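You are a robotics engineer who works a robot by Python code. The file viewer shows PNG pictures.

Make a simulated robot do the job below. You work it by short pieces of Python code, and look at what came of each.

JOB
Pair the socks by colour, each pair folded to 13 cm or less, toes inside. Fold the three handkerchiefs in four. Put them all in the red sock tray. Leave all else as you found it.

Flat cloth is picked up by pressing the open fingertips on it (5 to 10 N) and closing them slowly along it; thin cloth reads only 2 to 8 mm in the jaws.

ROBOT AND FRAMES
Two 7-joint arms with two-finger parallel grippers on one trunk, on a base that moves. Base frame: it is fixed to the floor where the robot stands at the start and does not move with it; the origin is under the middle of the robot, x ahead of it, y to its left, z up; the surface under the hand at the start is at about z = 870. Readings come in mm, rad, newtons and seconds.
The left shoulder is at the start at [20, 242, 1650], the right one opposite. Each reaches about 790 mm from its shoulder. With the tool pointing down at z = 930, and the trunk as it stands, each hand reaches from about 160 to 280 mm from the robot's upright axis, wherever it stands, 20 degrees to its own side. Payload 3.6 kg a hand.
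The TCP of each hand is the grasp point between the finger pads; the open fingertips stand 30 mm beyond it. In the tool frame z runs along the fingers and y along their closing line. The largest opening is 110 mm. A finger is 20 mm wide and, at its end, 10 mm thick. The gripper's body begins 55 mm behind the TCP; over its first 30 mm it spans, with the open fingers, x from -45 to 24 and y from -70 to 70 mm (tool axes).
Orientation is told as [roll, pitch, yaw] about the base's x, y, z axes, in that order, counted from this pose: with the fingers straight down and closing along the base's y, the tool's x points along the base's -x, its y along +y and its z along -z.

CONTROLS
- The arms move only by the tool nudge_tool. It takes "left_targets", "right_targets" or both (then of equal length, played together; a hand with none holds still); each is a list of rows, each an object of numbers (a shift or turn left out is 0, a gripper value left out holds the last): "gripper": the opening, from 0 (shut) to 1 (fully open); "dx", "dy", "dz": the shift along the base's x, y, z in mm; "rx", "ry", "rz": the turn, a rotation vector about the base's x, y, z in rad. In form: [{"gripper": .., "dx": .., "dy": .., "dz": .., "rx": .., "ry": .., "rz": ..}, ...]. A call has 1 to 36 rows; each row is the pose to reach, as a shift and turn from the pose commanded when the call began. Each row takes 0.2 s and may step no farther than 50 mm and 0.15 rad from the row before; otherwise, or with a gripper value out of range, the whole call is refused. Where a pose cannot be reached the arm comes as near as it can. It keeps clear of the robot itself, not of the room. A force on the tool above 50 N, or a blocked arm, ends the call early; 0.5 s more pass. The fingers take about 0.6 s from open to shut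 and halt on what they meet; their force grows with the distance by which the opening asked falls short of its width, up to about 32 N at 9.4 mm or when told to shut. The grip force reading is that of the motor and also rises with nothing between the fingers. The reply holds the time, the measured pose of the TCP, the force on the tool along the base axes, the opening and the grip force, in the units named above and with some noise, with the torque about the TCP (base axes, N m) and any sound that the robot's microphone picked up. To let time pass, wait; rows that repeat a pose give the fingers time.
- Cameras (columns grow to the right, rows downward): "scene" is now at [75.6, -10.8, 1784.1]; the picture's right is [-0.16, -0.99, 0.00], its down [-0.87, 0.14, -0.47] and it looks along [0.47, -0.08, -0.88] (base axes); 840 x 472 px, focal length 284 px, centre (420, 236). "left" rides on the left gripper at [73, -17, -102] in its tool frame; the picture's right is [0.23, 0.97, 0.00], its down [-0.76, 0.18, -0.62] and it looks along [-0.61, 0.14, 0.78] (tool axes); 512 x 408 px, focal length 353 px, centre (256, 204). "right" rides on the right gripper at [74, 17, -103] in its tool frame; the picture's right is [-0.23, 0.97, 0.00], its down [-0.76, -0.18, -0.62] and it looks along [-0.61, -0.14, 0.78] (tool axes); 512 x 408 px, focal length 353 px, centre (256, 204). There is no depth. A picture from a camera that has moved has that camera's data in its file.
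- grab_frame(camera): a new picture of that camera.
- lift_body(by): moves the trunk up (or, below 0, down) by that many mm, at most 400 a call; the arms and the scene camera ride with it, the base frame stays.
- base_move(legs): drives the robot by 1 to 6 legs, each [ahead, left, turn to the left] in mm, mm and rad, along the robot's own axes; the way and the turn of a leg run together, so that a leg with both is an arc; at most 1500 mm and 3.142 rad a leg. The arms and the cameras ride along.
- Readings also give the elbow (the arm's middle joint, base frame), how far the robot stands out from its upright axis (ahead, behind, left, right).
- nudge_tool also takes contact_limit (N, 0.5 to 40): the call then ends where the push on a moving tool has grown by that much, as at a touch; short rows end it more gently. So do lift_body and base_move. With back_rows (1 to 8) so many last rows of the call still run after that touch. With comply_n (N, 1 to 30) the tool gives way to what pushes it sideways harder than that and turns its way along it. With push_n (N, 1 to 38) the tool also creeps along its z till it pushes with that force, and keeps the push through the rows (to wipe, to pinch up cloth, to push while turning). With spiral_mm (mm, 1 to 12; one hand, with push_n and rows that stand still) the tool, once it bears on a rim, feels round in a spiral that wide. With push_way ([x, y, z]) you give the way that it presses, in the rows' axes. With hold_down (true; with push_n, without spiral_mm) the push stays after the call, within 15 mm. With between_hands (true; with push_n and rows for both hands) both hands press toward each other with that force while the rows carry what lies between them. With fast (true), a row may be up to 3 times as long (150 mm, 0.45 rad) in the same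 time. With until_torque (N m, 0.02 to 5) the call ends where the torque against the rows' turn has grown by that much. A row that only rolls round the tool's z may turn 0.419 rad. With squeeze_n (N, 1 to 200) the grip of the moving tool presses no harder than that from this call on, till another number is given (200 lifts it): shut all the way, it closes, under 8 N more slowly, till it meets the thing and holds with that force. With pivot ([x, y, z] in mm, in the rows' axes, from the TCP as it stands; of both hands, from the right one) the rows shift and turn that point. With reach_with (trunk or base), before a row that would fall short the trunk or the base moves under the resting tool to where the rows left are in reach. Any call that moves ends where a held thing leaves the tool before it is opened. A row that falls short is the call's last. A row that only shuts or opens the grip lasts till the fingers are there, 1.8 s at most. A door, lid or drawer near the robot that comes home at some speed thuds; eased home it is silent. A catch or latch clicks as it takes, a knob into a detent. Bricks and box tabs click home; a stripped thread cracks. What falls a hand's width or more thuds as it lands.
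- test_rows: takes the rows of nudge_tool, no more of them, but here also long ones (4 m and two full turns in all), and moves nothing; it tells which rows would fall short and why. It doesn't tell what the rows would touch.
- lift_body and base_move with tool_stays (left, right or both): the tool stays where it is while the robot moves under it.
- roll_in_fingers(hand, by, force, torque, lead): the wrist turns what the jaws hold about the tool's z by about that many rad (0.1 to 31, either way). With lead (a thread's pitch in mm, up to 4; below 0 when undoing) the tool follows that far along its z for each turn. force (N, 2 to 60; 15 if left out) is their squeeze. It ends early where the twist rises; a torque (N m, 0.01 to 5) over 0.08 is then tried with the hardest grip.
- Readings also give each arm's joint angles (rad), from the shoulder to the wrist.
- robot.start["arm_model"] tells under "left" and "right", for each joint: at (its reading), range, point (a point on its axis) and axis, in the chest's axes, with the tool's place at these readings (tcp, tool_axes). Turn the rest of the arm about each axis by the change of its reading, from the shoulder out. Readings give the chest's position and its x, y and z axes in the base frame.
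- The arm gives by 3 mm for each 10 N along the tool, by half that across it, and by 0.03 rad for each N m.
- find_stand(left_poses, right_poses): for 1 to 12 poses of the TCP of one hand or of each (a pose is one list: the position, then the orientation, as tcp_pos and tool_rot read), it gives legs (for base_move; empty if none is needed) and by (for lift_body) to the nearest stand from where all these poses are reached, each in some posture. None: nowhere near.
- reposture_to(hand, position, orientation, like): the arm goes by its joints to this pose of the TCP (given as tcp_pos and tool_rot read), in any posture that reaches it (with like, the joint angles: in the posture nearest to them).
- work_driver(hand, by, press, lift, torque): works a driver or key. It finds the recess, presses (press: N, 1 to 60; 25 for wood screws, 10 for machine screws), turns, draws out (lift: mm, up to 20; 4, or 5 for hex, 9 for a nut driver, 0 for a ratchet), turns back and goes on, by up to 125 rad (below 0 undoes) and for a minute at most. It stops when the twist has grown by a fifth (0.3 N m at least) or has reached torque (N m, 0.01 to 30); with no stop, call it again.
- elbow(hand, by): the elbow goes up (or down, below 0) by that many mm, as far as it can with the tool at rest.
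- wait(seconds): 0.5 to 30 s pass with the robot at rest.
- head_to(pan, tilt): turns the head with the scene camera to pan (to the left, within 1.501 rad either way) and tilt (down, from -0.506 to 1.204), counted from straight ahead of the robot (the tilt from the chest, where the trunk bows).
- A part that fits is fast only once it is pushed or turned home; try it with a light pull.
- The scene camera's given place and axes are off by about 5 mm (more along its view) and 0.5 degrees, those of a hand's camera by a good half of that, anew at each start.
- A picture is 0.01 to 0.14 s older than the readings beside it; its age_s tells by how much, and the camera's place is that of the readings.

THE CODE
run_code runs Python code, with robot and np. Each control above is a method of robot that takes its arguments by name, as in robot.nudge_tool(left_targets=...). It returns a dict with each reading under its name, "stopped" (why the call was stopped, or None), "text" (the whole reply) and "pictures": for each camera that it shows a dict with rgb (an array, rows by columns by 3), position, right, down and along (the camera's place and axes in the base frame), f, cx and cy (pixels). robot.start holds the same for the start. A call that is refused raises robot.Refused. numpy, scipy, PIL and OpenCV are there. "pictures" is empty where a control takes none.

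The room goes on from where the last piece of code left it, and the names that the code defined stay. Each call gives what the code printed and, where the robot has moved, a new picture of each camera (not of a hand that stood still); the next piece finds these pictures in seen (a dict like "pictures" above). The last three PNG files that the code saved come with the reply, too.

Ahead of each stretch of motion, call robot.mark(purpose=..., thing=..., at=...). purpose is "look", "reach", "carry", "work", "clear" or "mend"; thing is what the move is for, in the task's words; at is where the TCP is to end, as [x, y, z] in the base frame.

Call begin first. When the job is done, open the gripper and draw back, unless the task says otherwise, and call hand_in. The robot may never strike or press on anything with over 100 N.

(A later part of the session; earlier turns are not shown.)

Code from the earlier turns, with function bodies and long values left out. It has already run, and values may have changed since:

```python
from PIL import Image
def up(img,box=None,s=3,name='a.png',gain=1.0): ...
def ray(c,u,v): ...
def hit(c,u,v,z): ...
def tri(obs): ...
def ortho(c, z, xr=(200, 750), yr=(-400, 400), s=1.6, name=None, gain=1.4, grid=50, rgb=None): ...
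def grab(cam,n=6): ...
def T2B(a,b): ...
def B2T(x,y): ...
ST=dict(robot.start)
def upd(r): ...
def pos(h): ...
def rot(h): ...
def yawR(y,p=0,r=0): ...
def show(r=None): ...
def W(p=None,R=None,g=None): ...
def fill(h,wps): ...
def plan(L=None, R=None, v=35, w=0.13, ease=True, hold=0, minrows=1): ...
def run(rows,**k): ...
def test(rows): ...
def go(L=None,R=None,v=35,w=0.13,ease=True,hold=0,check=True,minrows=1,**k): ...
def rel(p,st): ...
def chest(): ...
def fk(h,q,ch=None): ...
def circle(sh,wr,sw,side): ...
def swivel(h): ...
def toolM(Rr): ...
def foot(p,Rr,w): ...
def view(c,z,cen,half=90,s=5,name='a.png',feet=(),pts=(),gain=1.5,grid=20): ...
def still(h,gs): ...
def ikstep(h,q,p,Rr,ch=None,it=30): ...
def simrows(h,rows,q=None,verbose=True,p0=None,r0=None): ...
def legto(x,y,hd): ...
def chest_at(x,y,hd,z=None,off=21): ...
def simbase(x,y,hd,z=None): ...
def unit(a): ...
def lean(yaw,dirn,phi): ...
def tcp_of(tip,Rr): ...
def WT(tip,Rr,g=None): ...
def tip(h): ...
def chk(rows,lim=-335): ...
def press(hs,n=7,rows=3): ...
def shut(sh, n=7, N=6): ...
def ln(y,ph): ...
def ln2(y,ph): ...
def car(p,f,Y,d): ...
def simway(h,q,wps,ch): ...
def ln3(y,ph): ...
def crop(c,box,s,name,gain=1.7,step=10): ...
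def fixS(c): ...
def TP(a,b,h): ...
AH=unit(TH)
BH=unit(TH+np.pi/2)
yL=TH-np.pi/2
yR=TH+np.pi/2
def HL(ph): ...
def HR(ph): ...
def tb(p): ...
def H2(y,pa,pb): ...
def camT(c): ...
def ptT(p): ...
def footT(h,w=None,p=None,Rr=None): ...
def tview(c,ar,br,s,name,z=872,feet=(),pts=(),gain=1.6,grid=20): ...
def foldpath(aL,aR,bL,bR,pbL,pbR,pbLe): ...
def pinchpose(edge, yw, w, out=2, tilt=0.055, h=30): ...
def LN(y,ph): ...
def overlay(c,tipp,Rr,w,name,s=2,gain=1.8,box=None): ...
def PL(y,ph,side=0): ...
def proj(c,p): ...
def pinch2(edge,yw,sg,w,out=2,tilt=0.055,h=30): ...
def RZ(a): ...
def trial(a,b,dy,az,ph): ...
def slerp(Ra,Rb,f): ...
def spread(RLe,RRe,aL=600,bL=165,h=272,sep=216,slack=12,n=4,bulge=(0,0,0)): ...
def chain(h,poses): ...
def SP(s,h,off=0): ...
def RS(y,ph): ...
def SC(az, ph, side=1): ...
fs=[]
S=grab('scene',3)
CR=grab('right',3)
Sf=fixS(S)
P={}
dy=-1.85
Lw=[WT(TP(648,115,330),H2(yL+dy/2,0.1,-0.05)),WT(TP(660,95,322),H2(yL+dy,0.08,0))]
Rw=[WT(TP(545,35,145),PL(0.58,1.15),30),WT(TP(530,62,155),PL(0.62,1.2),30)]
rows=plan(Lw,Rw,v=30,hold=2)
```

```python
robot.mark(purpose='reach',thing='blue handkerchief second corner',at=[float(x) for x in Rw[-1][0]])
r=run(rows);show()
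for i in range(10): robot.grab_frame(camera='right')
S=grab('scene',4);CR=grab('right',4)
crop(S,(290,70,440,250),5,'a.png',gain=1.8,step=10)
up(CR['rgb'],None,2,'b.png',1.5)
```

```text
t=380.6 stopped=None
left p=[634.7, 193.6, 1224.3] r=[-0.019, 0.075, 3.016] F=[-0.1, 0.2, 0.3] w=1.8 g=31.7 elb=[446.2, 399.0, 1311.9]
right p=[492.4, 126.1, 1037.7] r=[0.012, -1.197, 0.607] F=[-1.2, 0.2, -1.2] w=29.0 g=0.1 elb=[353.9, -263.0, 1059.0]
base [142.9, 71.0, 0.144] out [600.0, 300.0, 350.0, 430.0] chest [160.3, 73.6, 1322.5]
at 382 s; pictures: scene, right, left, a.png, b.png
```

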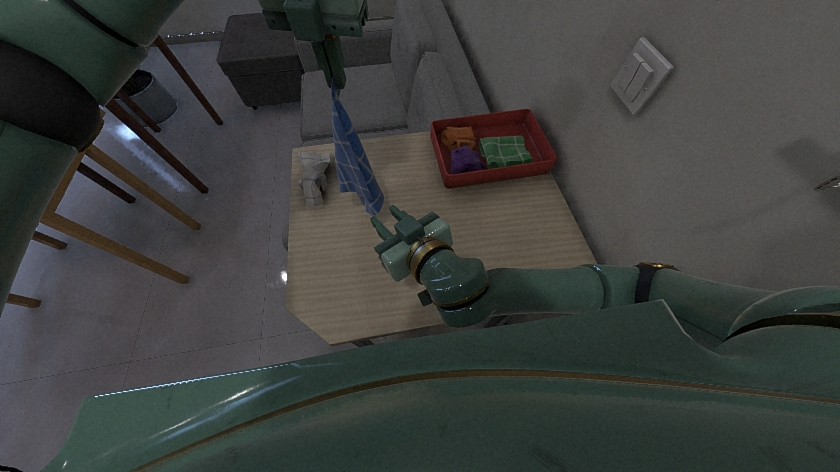

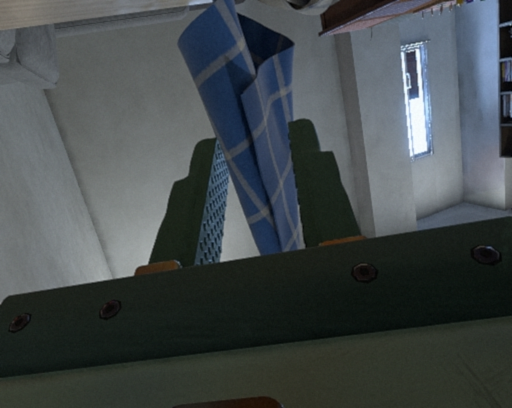

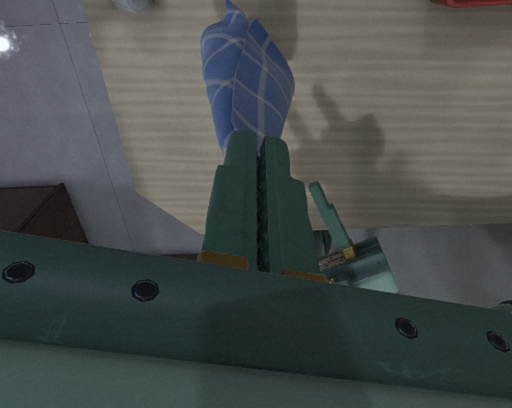

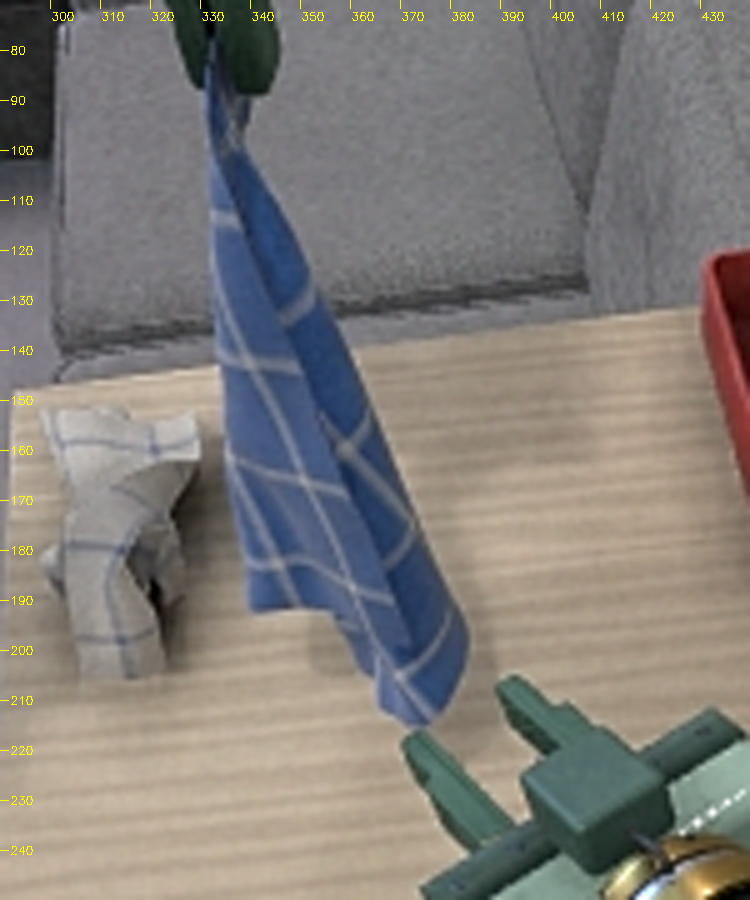

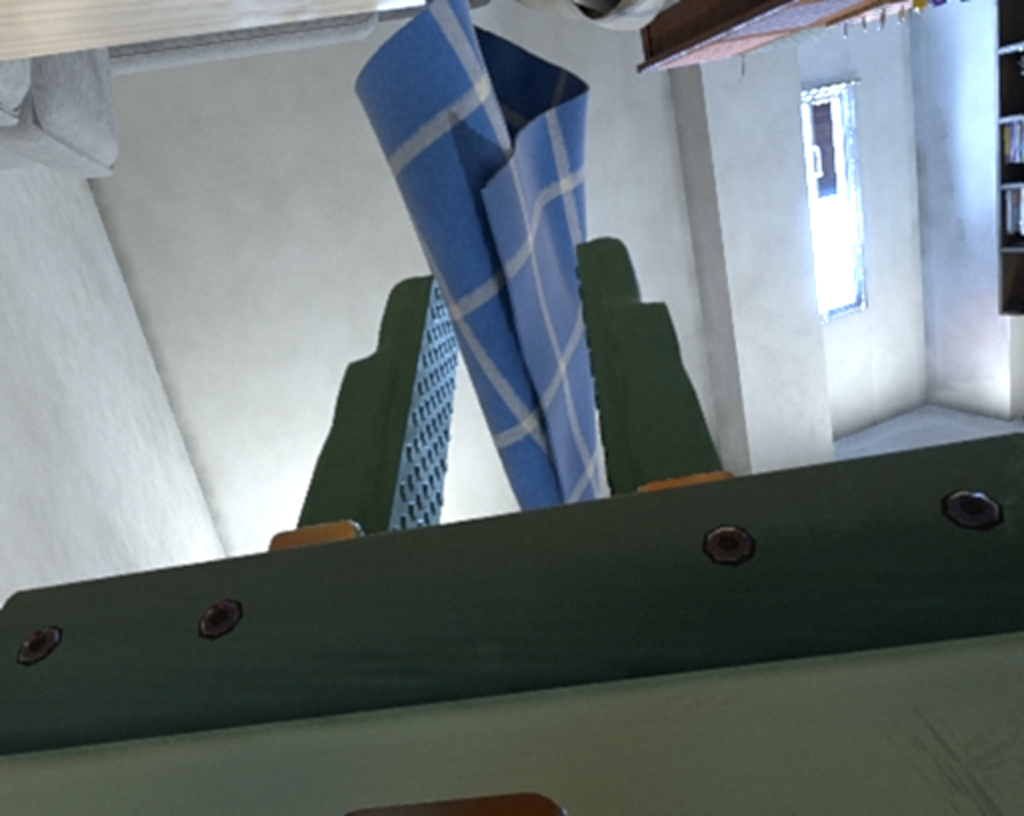

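```python
for i in range(6): robot.grab_frame(camera='right')
S=grab('scene',5);CR=grab('right',5);CL=grab('left',4)
crop(S,(335,160,395,225),15,'a.png',gain=1.9,step=5)
crop(CR,(170,0,310,170),6,'b.png',gain=1.6,step=10)
crop(CL,(180,0,320,160),6,'c.png',gain=1.5,step=10)
```

```text
at 382 s; pictures: a.png, b.png, c.png
```

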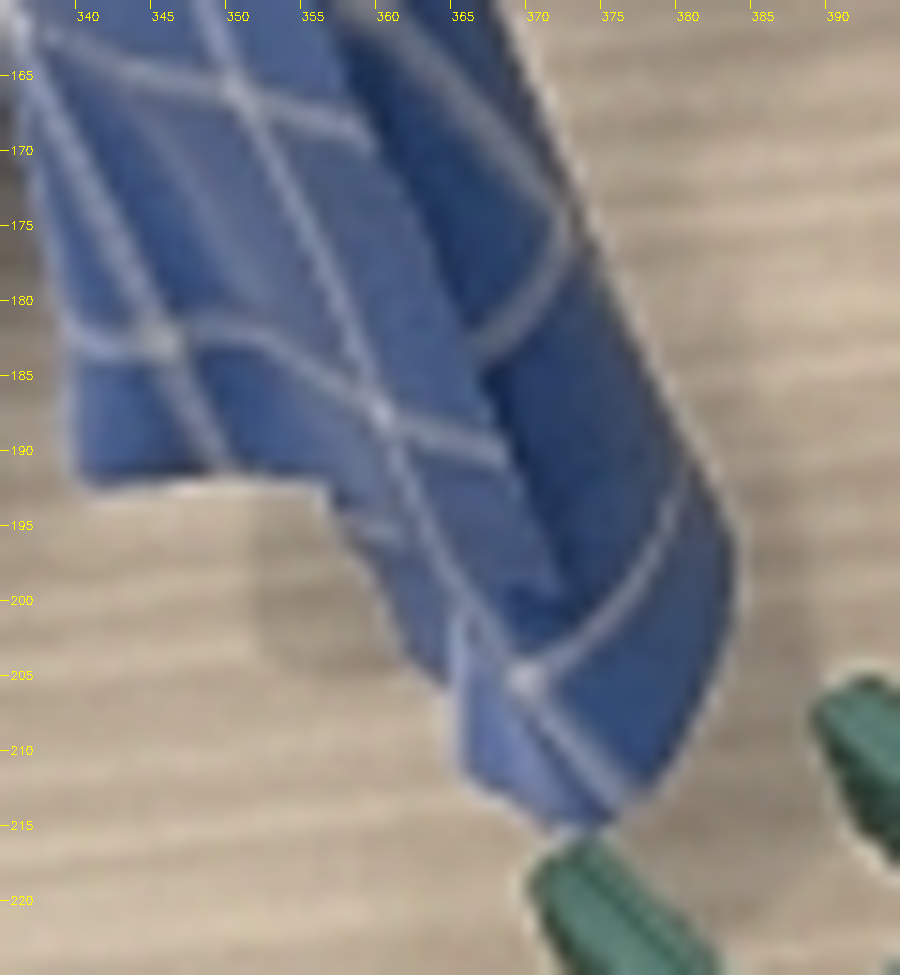

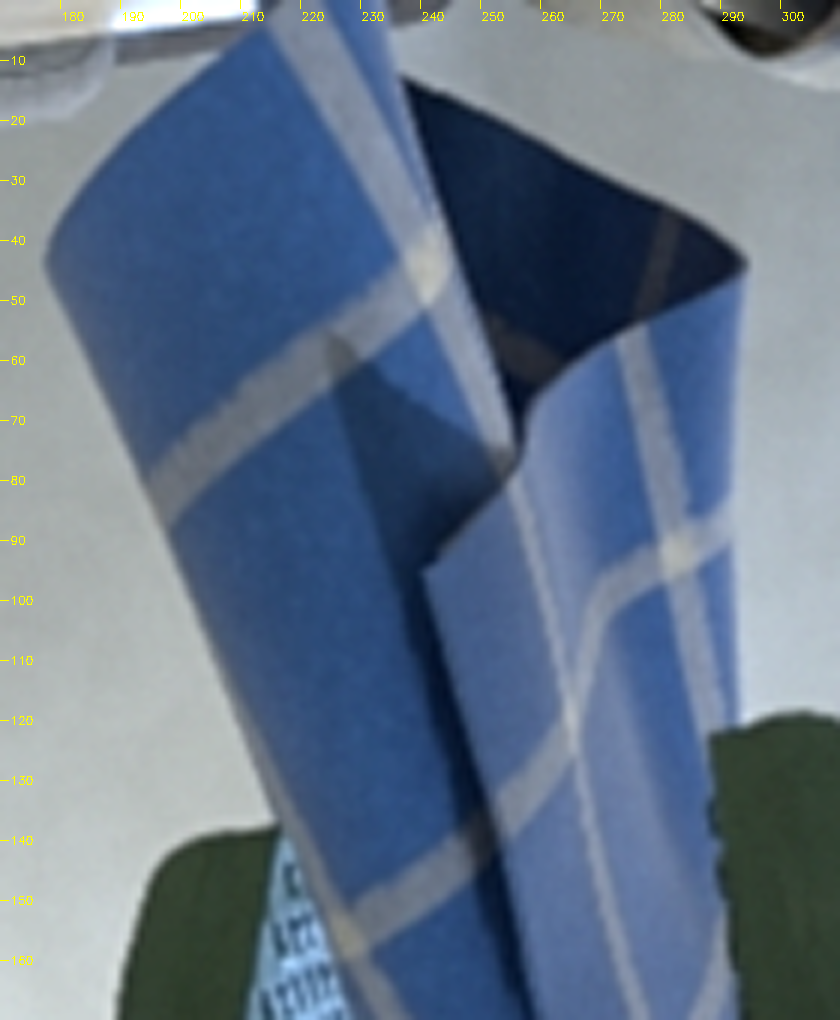

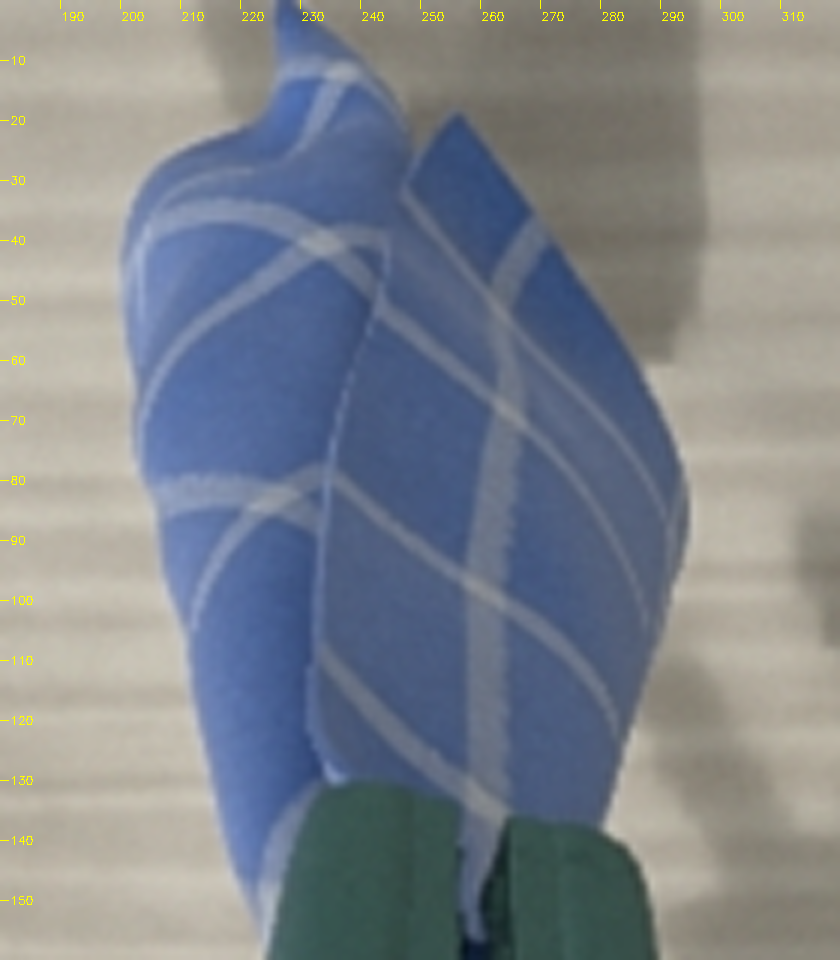

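```python
Sf=fixS(S);P={};M=toolM(rot('right'));t0=tip('right')
for n,s,rr in [('C1',(372.5,199.8),(240.5,94.5)),('24/24',(360.5,187.5),(265.5,120)),('0/24',(368.7,190.3),(252,139)),('24/0',(365,199),(255,77)),('72/24',(345.5,183),(283,92)),('72/0',(349.7,191.5),(275.5,54)),('far x',(370,205.5),(241,45)),('far24',(380.5,192),(196,84)),('far x2',(372.7,174.5),(228,156)),('far3',(367,183.5),(250,140))]:
    p,e=tri([(Sf,*s),(CR,*rr)]);P[n]=p;print(n,tb(p),e,((p-t0)@M).round(1))
```

```text
C1 [582.  78. 130.] [np.float64(0.6), np.float64(0.6)] [ 3.2 -8.9 58.3]
24/24 [601.  97. 149.] [np.float64(1.0), np.float64(1.0)] [-22.9  -0.4  75.5]
0/24 [586.  81. 156.] [np.float64(0.3), np.float64(0.3)] [-22.5  -8.2  53.5]
24/0 [593.  93. 122.] [np.float64(0.5), np.float64(0.5)] [ 4.8 -0.1 76.1]
72/24 [629. 127. 134.] [np.float64(0.4), np.float64(0.4)] [-23.7  13.9 116.7]
72/0 [627. 125. 109.] [np.float64(1.1), np.float64(1.1)] [  1.2  13.  123. ]
far x [588.  87. 105.] [np.float64(0.7), np.float64(0.7)] [23.8 -3.9 75.8]
far24 [608.  61. 119.] [np.float64(0.5), np.float64(0.5)] [  8.6 -35.5  76.8]
far x2 [614.  71. 166.] [np.float64(1.5), np.float64(1.5)] [-39.1 -29.8  68.6]
far3 [601.  83. 158.] [np.float64(1.3), np.float64(1.3)] [-29.5 -12.3  65.9]
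at 382 s; pictures: none, as the robot has not moved
```

```python
w=ST['right_gripper_width']
for sg in (-1,1): print('R cam',proj(CR,t0+M[:,0]*10+M[:,1]*sg*w/2).round(1),'scene',proj(Sf,t0-M[:,0]*10+M[:,1]*sg*(w/2+5)).round(1))
cc=P['C1']
for yw,ph in [(0.85,1.2),(0.95,1.15),(1.0,1.1)]:
    Rr=PL(yw,ph);Mn=toolM(Rr);zz=Mn[:,2]
    print({k:((v-cc)@Mn).round().tolist() for k,v in P.items()})
    tg=cc+zz*16-Mn[:,0]*7+Mn[:,1]*3
    Rw=[WT(tg-zz*34,Rr,24),WT(tg-zz*14,Rr,22),WT(tg-zz*1,Rr,18),WT(tg,Rr,12),WT(tg,Rr,0)]
    rows=plan(None,Rw,v=[18,10,7,1,.5],ease=False,hold=1);print(len(rows['right_targets']),chk(rows))
crop(S,(360,195,420,240),15,'a.png',gain=1.9,step=5)
```

```text
R cam [217.5 135.9] scene [389.2 204.3]
R cam [286.3 121.1] scene [370.5 215.2]
{'C1': [0.0, 0.0, 0.0], '24/24': [-27.0, 2.0, 18.0], '0/24': [-26.0, -1.0, -5.0], '24/0': [1.0, 5.0, 19.0], '72/24': [-28.0, 7.0, 62.0], '72/0': [-3.0, 7.0, 68.0], 'far x': [20.0, 3.0, 18.0], 'far24': [8.0, -29.0, 12.0], 'far x2': [-40.0, -26.0, 5.0], 'far3': [-32.0, -8.0, 6.0]}
right pred elbow end [ 414. -261. 1100.] min b -341 max err 0.0 q [ 0.73  0.51 -1.42  1.99 -0.04 -0.92  1.4 ]
elbow near wall
9 False
{'C1': [0.0, 0.0, 0.0], '24/24': [-27.0, -0.0, 17.0], '0/24': [-25.0, -1.0, -6.0], '24/0': [-0.0, 3.0, 20.0], '72/24': [-31.0, 1.0, 61.0], '72/0': [-7.0, 1.0, 68.0], 'far x': [19.0, 2.0, 20.0], 'far24': [9.0, -30.0, 10.0], 'far x2': [-39.0, -28.0, 1.0], 'far3': [-32.0, -10.0, 4.0]}
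right pred elbow end [ 429. -269. 1119.] min b -353 max err 0.0 q [ 0.81  0.54 -1.46  1.98  0.1  -0.83  1.28]
elbow near wall
9 False
{'C1': [0.0, 0.0, 0.0], '24/24': [-28.0, -2.0, 16.0], '0/24': [-25.0, -1.0, -7.0], '24/0': [-1.0, 2.0, 20.0], '72/24': [-34.0, -3.0, 59.0], '72/0': [-10.0, -2.0, 68.0], 'far x': [18.0, 1.0, 21.0], 'far24': [9.0, -30.0, 9.0], 'far x2': [-39.0, -29.0, -2.0], 'far3': [-32.0, -10.0, 2.0]}
right pred elbow end [ 439. -270. 1131.] min b -356 max err 0.0 q [ 0.87  0.55 -1.48  1.98  0.23 -0.8   1.19]
elbow near wall
10 False
at 382 s; pictures: scene, a.png
```

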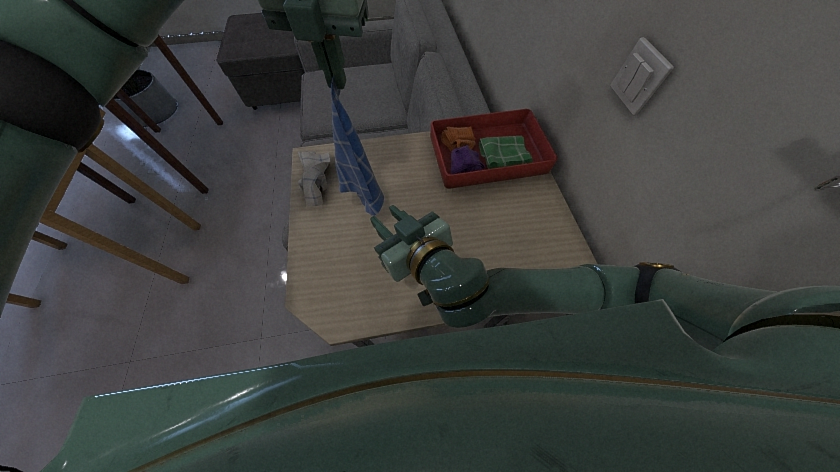

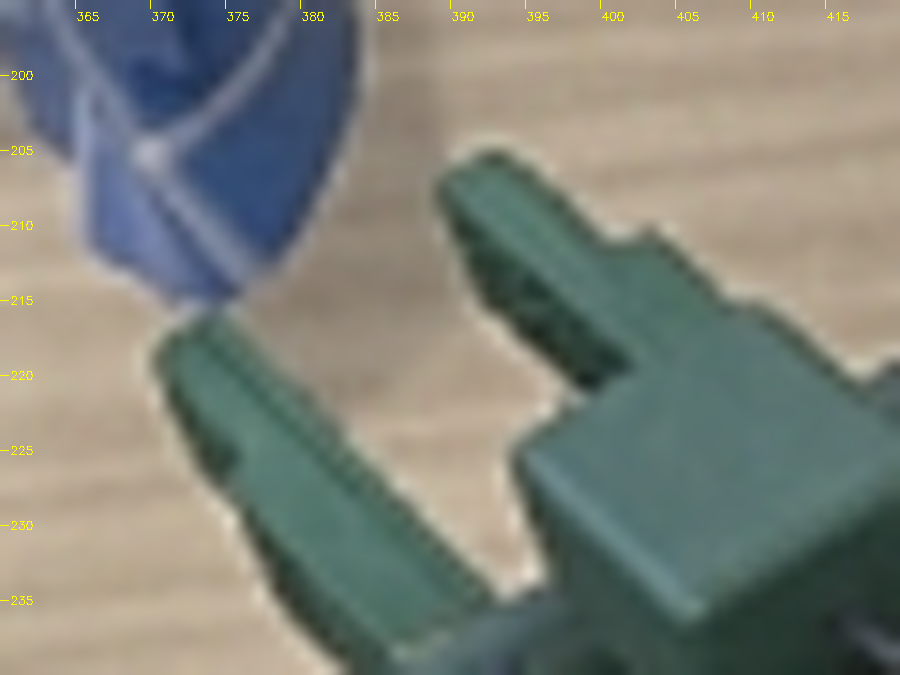

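```python
Sr=dict(Sf);Sr['cx']=Sf['cx']+1.6;Sr['cy']=Sf['cy']+1.6
for n,s,rr in [('C1',(372.5,199.8),(240.5,94.5)),('24/24',(360.5,187.5),(265.5,120)),('0/24',(368.7,190.3),(252,139)),('24/0',(365,199),(255,77)),('72/24',(345.5,183),(283,92)),('72/0',(349.7,191.5),(275.5,54)),('far x',(370,205.5),(241,45)),('far24',(380.5,192),(196,84)),('far x2',(372.7,174.5),(228,156)),('far3',(367,183.5),(250,140))]:
    p,e=tri([(Sr,*s),(CR,*rr)]);P[n]=p
cc=P['C1'];print(tb(cc))
Rr=PL(0.78,1.33);Mn=toolM(Rr);zz=Mn[:,2]
print({k:((v-cc)@Mn).round().tolist() for k,v in P.items()})
tg=cc+zz*16-Mn[:,0]*6+Mn[:,1]*3.5
Rw=[WT(tg-zz*34,Rr,22),WT(tg-zz*14,Rr,20),WT(tg-zz*1,Rr,18),WT(tg,Rr,13),WT(tg,Rr,0)]
rows=plan(None,Rw,v=[18,10,7,1,.5],ease=False,hold=1);print(len(rows['right_targets']),chk(rows))
for w in rows['right_targets']: print({k:round(v*(110 if k=='gripper' else 1),1) for k,v in w.items() if k[0]!='r'})
```

```text
[587.  80. 130.]
{'C1': [0.0, 0.0, 0.0], '24/24': [-24.0, 4.0, 21.0], '0/24': [-26.0, -0.0, -2.0], '24/0': [4.0, 6.0, 19.0], '72/24': [-20.0, 12.0, 65.0], '72/0': [6.0, 12.0, 68.0], 'far x': [23.0, 4.0, 16.0], 'far24': [9.0, -29.0, 14.0], 'far x2': [-40.0, -25.0, 12.0], 'far3': [-32.0, -6.0, 10.0]}
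right pred elbow end [ 397. -254. 1083.] min b -332 max err 0.0 q [ 0.65  0.47 -1.41  1.93 -0.34 -0.91  1.58]
9 True
{'dx': 15.3, 'dy': 5.1, 'dz': -6.8, 'gripper': 27.0}
{'dx': 30.7, 'dy': 10.1, 'dz': -13.6, 'gripper': 24.0}
{'dx': 43.1, 'dy': 15.7, 'dz': -18.9, 'gripper': 21.7}
{'dx': 49.8, 'dy': 22.4, 'dz': -21.2, 'gripper': 20.7}
{'dx': 56.0, 'dy': 28.5, 'dz': -23.4, 'gripper': 19.7}
{'dx': 60.7, 'dy': 33.1, 'dz': -25.0, 'gripper': 18.7}
{'dx': 63.9, 'dy': 36.3, 'dz': -26.1, 'gripper': 16.2}
{'dx': 64.3, 'dy': 36.7, 'dz': -26.2, 'gripper': 0.0}
{'dx': 64.3, 'dy': 36.7, 'dz': -26.2, 'gripper': 0.0}
at 382 s; pictures: scene
```

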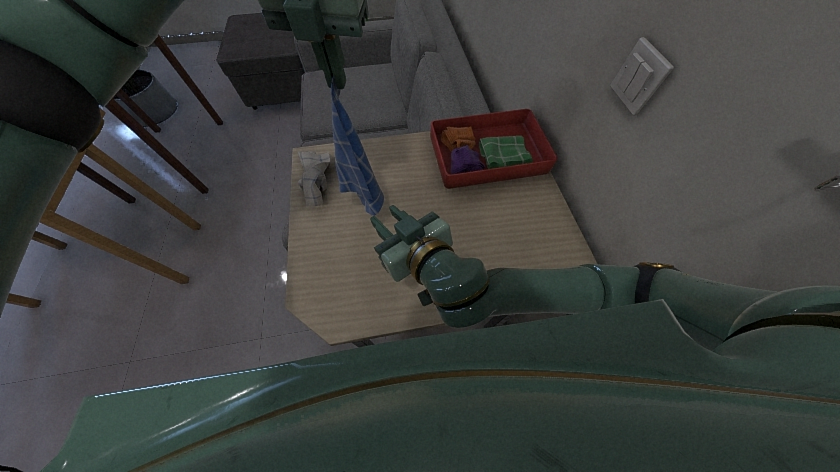

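```python
robot.mark(purpose='reach',thing='blue handkerchief second corner',at=[float(x) for x in Rw[-1][0]])
r=run(rows,squeeze_n=200);show()
S=grab('scene',4);CR=grab('right',4)
crop(S,(335,160,405,230),13,'a.png',gain=1.9,step=5)
crop(CR,(150,20,350,260),4,'b.png',gain=1.6,step=10)
```

```text
t=384.1 stopped=None
left p=[634.9, 193.7, 1224.2] r=[-0.019, 0.075, 3.018] F=[-0.1, 0.2, 0.4] w=1.8 g=32.1 elb=[446.2, 399.0, 1311.9]
right p=[556.3, 161.7, 1011.0] r=[0.0, -1.335, 0.785] F=[-1.4, 0.2, -1.0] w=1.8 g=31.8 elb=[395.8, -256.1, 1082.1]
base [142.9, 71.0, 0.144] out [600.0, 300.0, 350.0, 420.0] chest [160.6, 73.5, 1321.0]
at 385 s; pictures: scene, right, a.png, b.png
```

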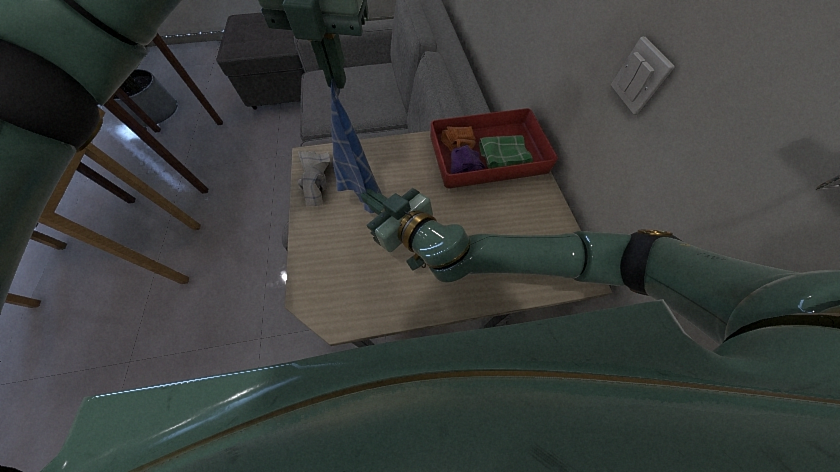

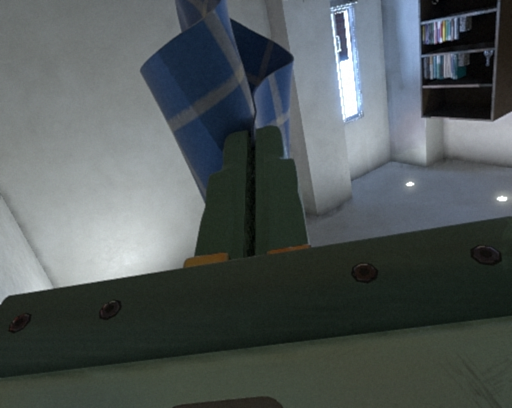

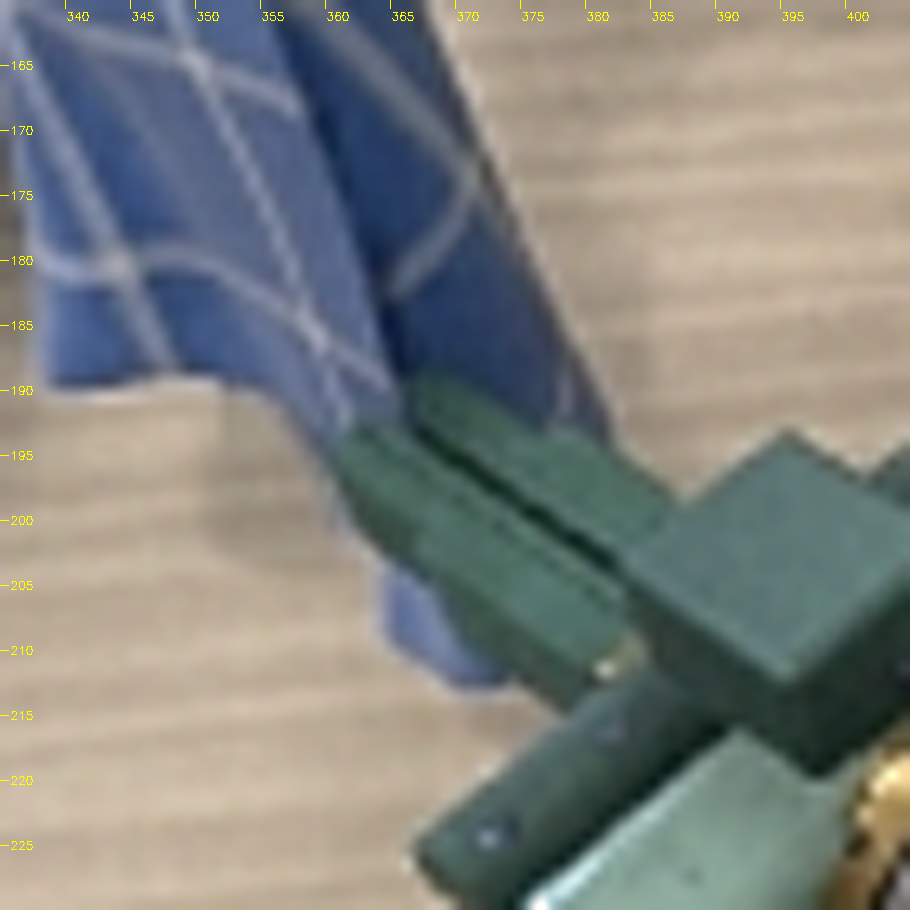

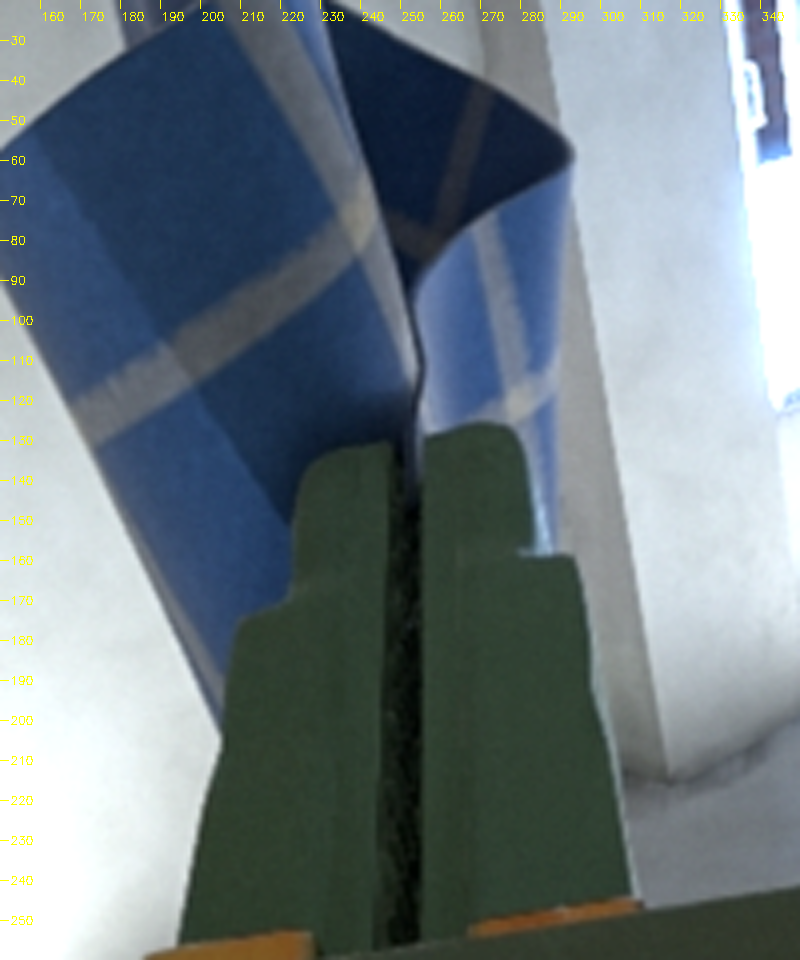

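```python
Lw,Rw=spread(H2(yL,0.1,0),H2(yR,0.1,0),aL=598,h=268,sep=216,slack=10)
Rw=[W(p+[0,0,7*(i+1)/len(Rw)],R_,g) for i,(p,R_,g) in enumerate(Rw)]
chain('left',Lw);chain('right',Rw)
rows=plan(Lw,Rw,v=25,hold=1);print(len(rows['left_targets']),chk(rows))
for a,b in zip(Lw,Rw): print(np.linalg.norm(a[0]+toolM(a[1])[:,2]*30-b[0]-toolM(b[1])[:,2]*30).round())
```

```text
left [642. 112. 339.] [ 1.58  0.31 -1.25  1.52  2.29 -2.32 -0.93] 0.0 elb [496. 359. 444.]
left [626. 130. 325.] [ 1.61  0.41 -1.35  1.64  2.26 -2.18 -0.51] 0.0 elb [489. 387. 452.]
left [610. 148. 311.] [ 1.65  0.5  -1.44  1.75  2.23 -2.06 -0.08] 0.0 elb [479. 412. 460.]
left [595. 165. 298.] [ 1.69  0.57 -1.53  1.86  2.19 -1.95  0.35] 0.0 elb [469. 433. 468.]
right [570.  18. 155.] [ 1.01  0.7  -1.6   2.13  0.29 -0.93  1.21] 0.0 elb [ 397. -373.  298.]
right [573. -25. 189.] [ 1.46  0.77 -1.8   2.18  0.99 -0.97  0.81] 0.0 elb [ 427. -391.  401.]
right [582. -49. 241.] [ 1.81  0.68 -1.89  2.07  1.69 -1.18  0.4 ] 0.0 elb [ 446. -368.  486.]
right [595. -51. 305.] [ 2.02  0.47 -1.91  1.82  2.24 -1.57  0.17] 0.0 elb [ 461. -310.  550.]
right pred elbow end [ 503. -237. 1422.] min b -391 max err 0.0 q [ 2.02  0.47 -1.91  1.82  2.24 -1.56  0.16]
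elbow near wall
17 False
194.0
196.0
202.0
216.0
at 385 s; pictures: scene
```

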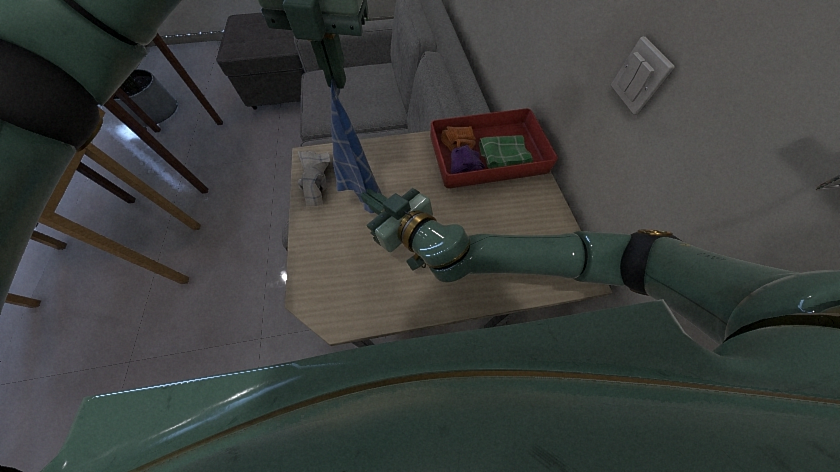

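```python
def mk(bul,ymid,pmid):
    Lw,Rw=spread(H2(yL,0.1,0),H2(yR,0.1,0),aL=598,h=268,sep=216,slack=10,bulge=bul)
    out=[]
    Rs=[PL(ymid[0],pmid[0]),PL(ymid[1],pmid[1]),PL(ymid[2],pmid[2]),H2(yR,0.1,0)]
    for i,(p,R_,g) in enumerate(Rw):
        t=p+toolM(R_)[:,2]*30+[0,0,7*(i+1)/4]
        out.append(WT(t,Rs[i]))
    return Lw,out
for bul in [AH*30+BH*30,AH*40+BH*45]:
  for ym,pm in [((0.8,1.0,1.3),(0.9,0.5,0.2)),((0.7,0.9,1.3),(0.8,0.4,0.1))]:
    Lw,Rw=mk(bul,ym,pm)
    rows=plan(Lw,Rw,v=25,hold=1);print(len(rows['left_targets']),chk(rows))
chain('left',Lw);chain('right',Rw)
```

```text
right pred elbow end [ 516. -245. 1351.] min b -337 max err 0.0 q [ 1.73  0.51 -1.56  1.82  2.21 -1.93  0.36]
elbow near wall
17 False
right pred elbow end [ 519. -241. 1311.] min b -317 max err 0.0 q [ 1.57  0.49 -1.36  1.82  2.22 -2.16  0.48]
18 True
right pred elbow end [ 517. -245. 1350.] min b -324 max err 0.0 q [ 1.73  0.51 -1.55  1.82  2.21 -1.94  0.36]
17 True
right pred elbow end [ 519. -240. 1310.] min b -317 max err 0.0 q [ 1.57  0.49 -1.35  1.82  2.22 -2.17  0.48]
18 True
left [670. 144. 339.] [ 1.56  0.35 -1.21  1.43  2.26 -2.35 -1.05] 0.0 elb [494. 369. 438.]
left [666. 175. 325.] [ 1.57  0.46 -1.28  1.51  2.23 -2.23 -0.67] 0.0 elb [483. 402. 441.]
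left [639. 179. 311.] [ 1.61  0.54 -1.38  1.67  2.21 -2.11 -0.19] 0.0 elb [474. 424. 449.]
left [595. 165. 298.] [ 1.67  0.57 -1.5   1.86  2.19 -1.98  0.37] 0.0 elb [469. 433. 463.]
right [599.  56. 160.] [ 0.93  0.42 -1.35  1.98  0.74 -1.46  1.37] 0.0 elb [ 420. -296.  264.]
right [617.  26. 194.] [ 1.21  0.41 -1.32  1.8   1.5  -1.65  1.07] 0.0 elb [ 463. -294.  336.]
right [617. -12. 243.] [ 1.43  0.39 -1.36  1.64  2.04 -1.97  0.72] 0.0 elb [ 483. -287.  396.]
right [595. -51. 305.] [ 1.56  0.49 -1.35  1.82  2.22 -2.17  0.48] 0.0 elb [ 476. -317.  437.]
at 385 s; pictures: scene
```

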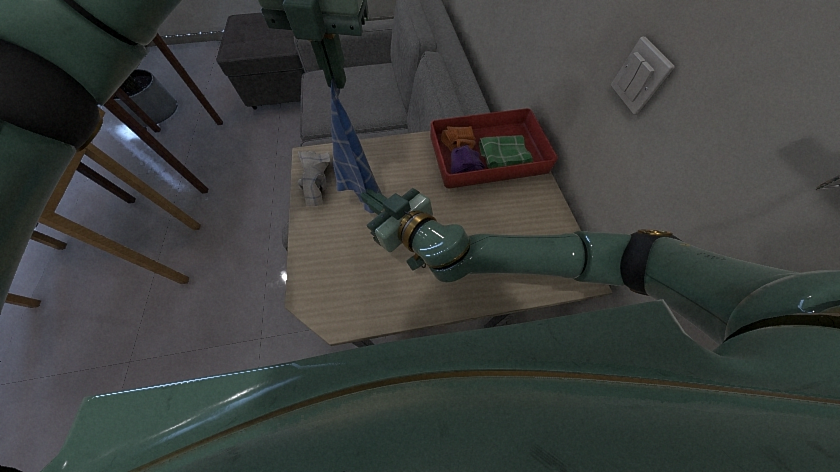

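```python
Lw,Rw=mk(AH*30+BH*30,(0.7,0.9,1.3),(0.8,0.4,0.1))
rows=plan(Lw,Rw,v=25,hold=2);assert chk(rows)
robot.mark(purpose='work',thing='blue handkerchief: spread it out',at=[float(x) for x in Rw[-1][0]])
r=run(rows);show()
for i in range(8): robot.grab_frame(camera='right')
S=grab('scene',4);CR=grab('right',3);CL=grab('left',3)
crop(S,(260,70,520,270),4,'a.png',gain=1.8,step=20)
up(CL['rgb'],None,2,'b.png',1.5);up(CR['rgb'],None,2,'c.png',1.5)
```

```text
right pred elbow end [ 519. -241. 1311.] min b -317 max err 0.0 q [ 1.57  0.49 -1.36  1.82  2.22 -2.16  0.48]
t=388.9 stopped=None
left p=[562.5, 253.9, 1169.1] r=[0.099, 0.002, -1.419] F=[-0.1, 0.1, 0.2] w=1.8 g=31.9 elb=[396.9, 499.1, 1338.1]
right p=[595.9, 40.8, 1177.1] r=[-0.099, 0.002, 1.721] F=[-1.0, -0.3, -0.3] w=1.8 g=32.3 elb=[519.1, -241.1, 1313.8]
base [142.9, 71.0, 0.144] out [500.0, 300.0, 450.0, 430.0] chest [160.5, 73.6, 1321.4]
at 390 s; pictures: scene, right, left, a.png, b.png, c.png
```

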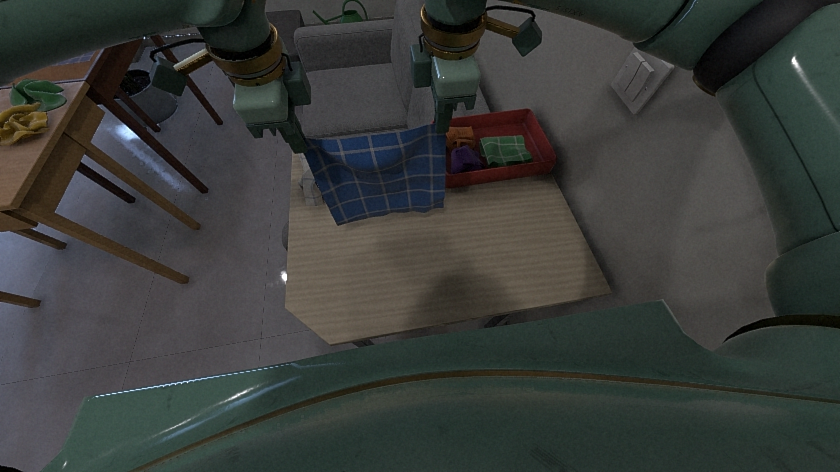

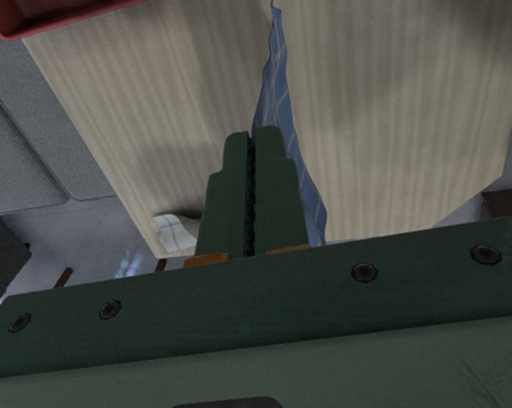

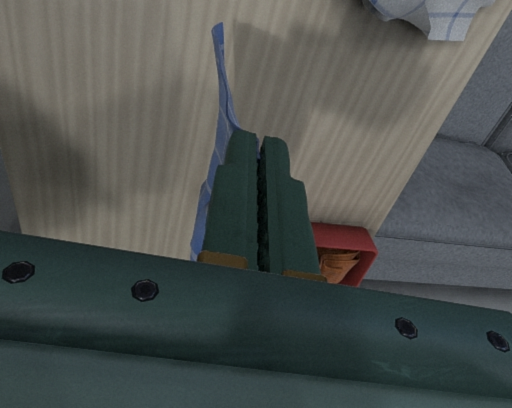

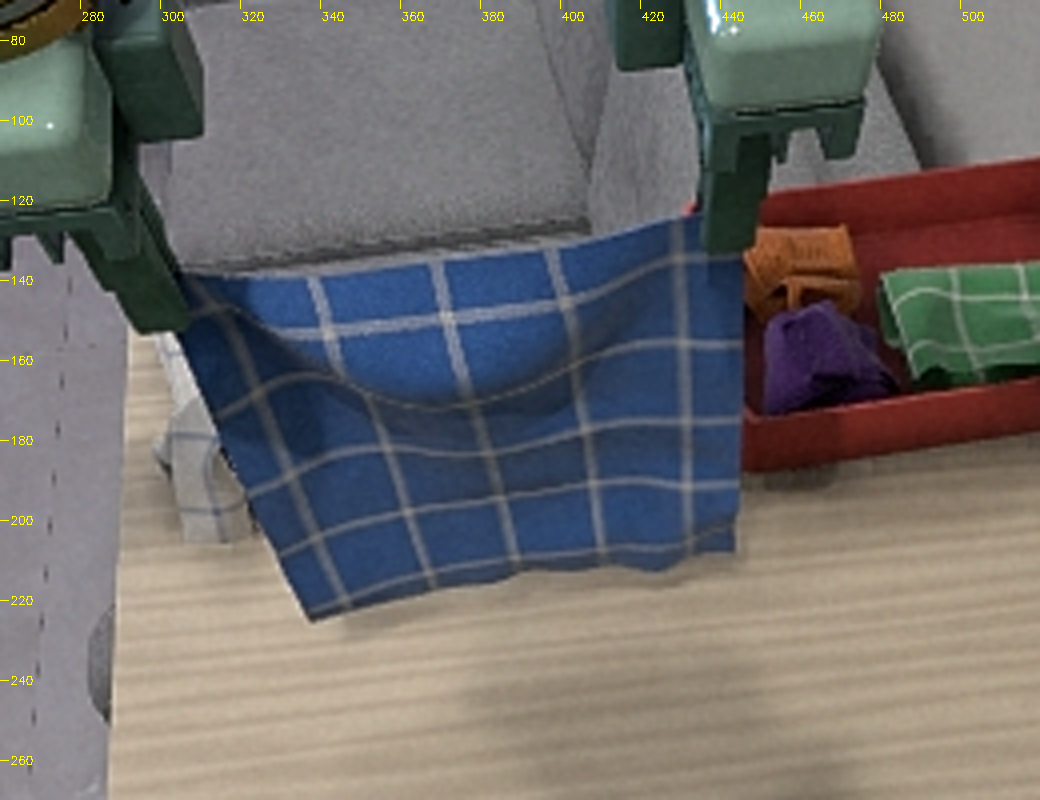

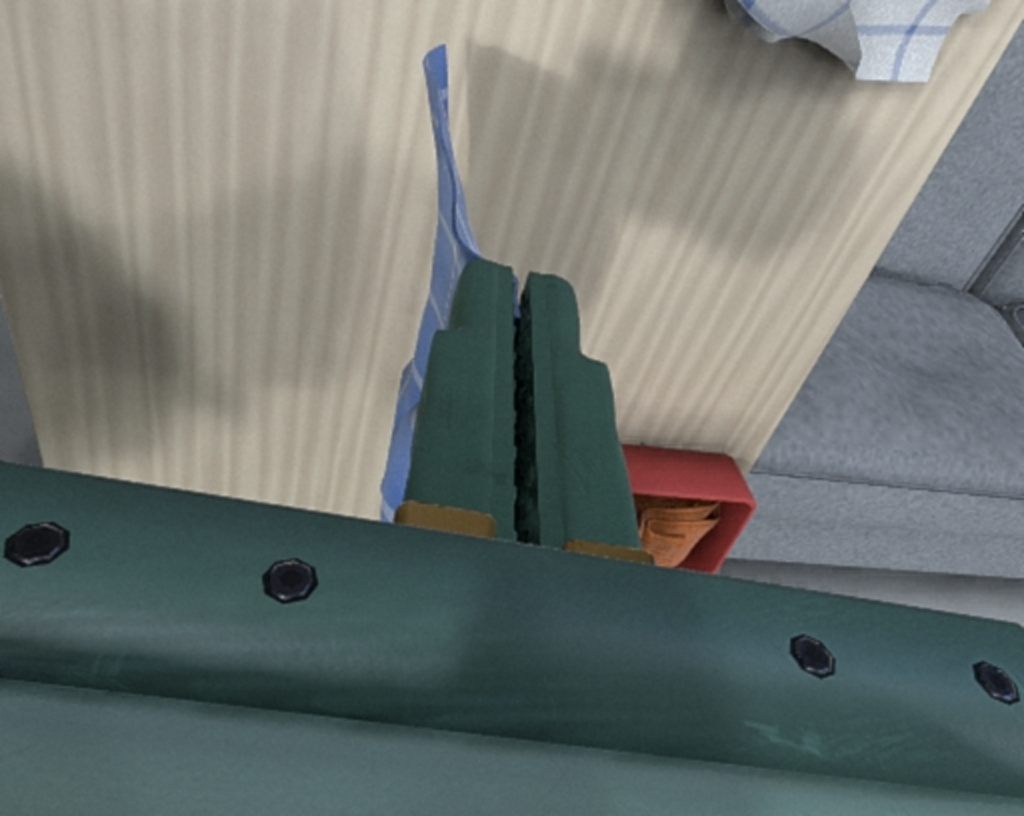

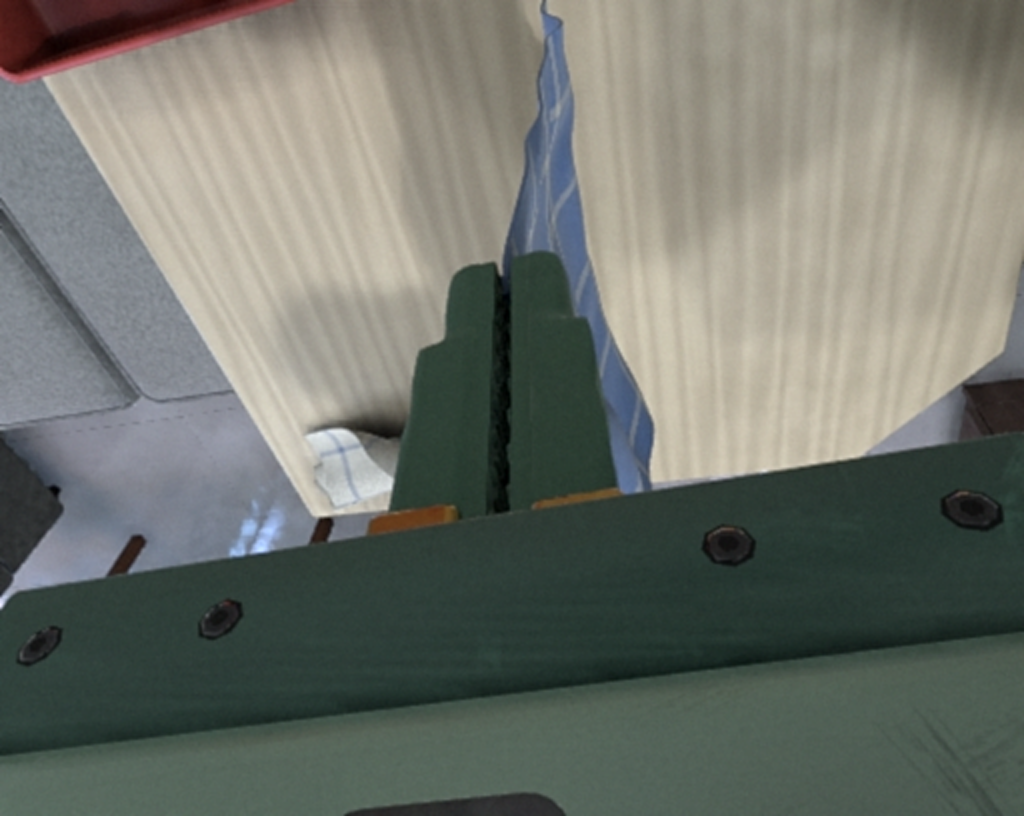

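```python
Sf=fixS(S)
for s,c,px in [((337.5,225.5),CL,(222,22)),((337.5,225.5),CL,(212,29)),((443.5,207.5),CR,(274,-1))]:
    p,e=tri([(Sf,*s),(c,*px)]);print(tb(p),e)
print(tb(tip('left')),tb(tip('right')),proj(Sf,tip('left')),proj(Sf,tip('right')))
crop(S,(310,190,460,240),7,'a.png',gain=1.8,step=10)
crop(CL,(190,0,280,150),6,'b.png',gain=1.5,step=10)
crop(CR,(230,0,320,150),6,'c.png',gain=1.5,step=10)
```

```text
[587. 166.  48.] [np.float64(0.1), np.float64(0.1)]
[579. 162.  62.] [np.float64(0.6), np.float64(0.6)]
[598. -70.  45.] [np.float64(3.0), np.float64(3.0)]
[598. 165. 267.] [598. -51. 275.] [300.81758756 146.73746986] [440.05861566 125.68617507]
at 390 s; pictures: a.png, b.png, c.png
```

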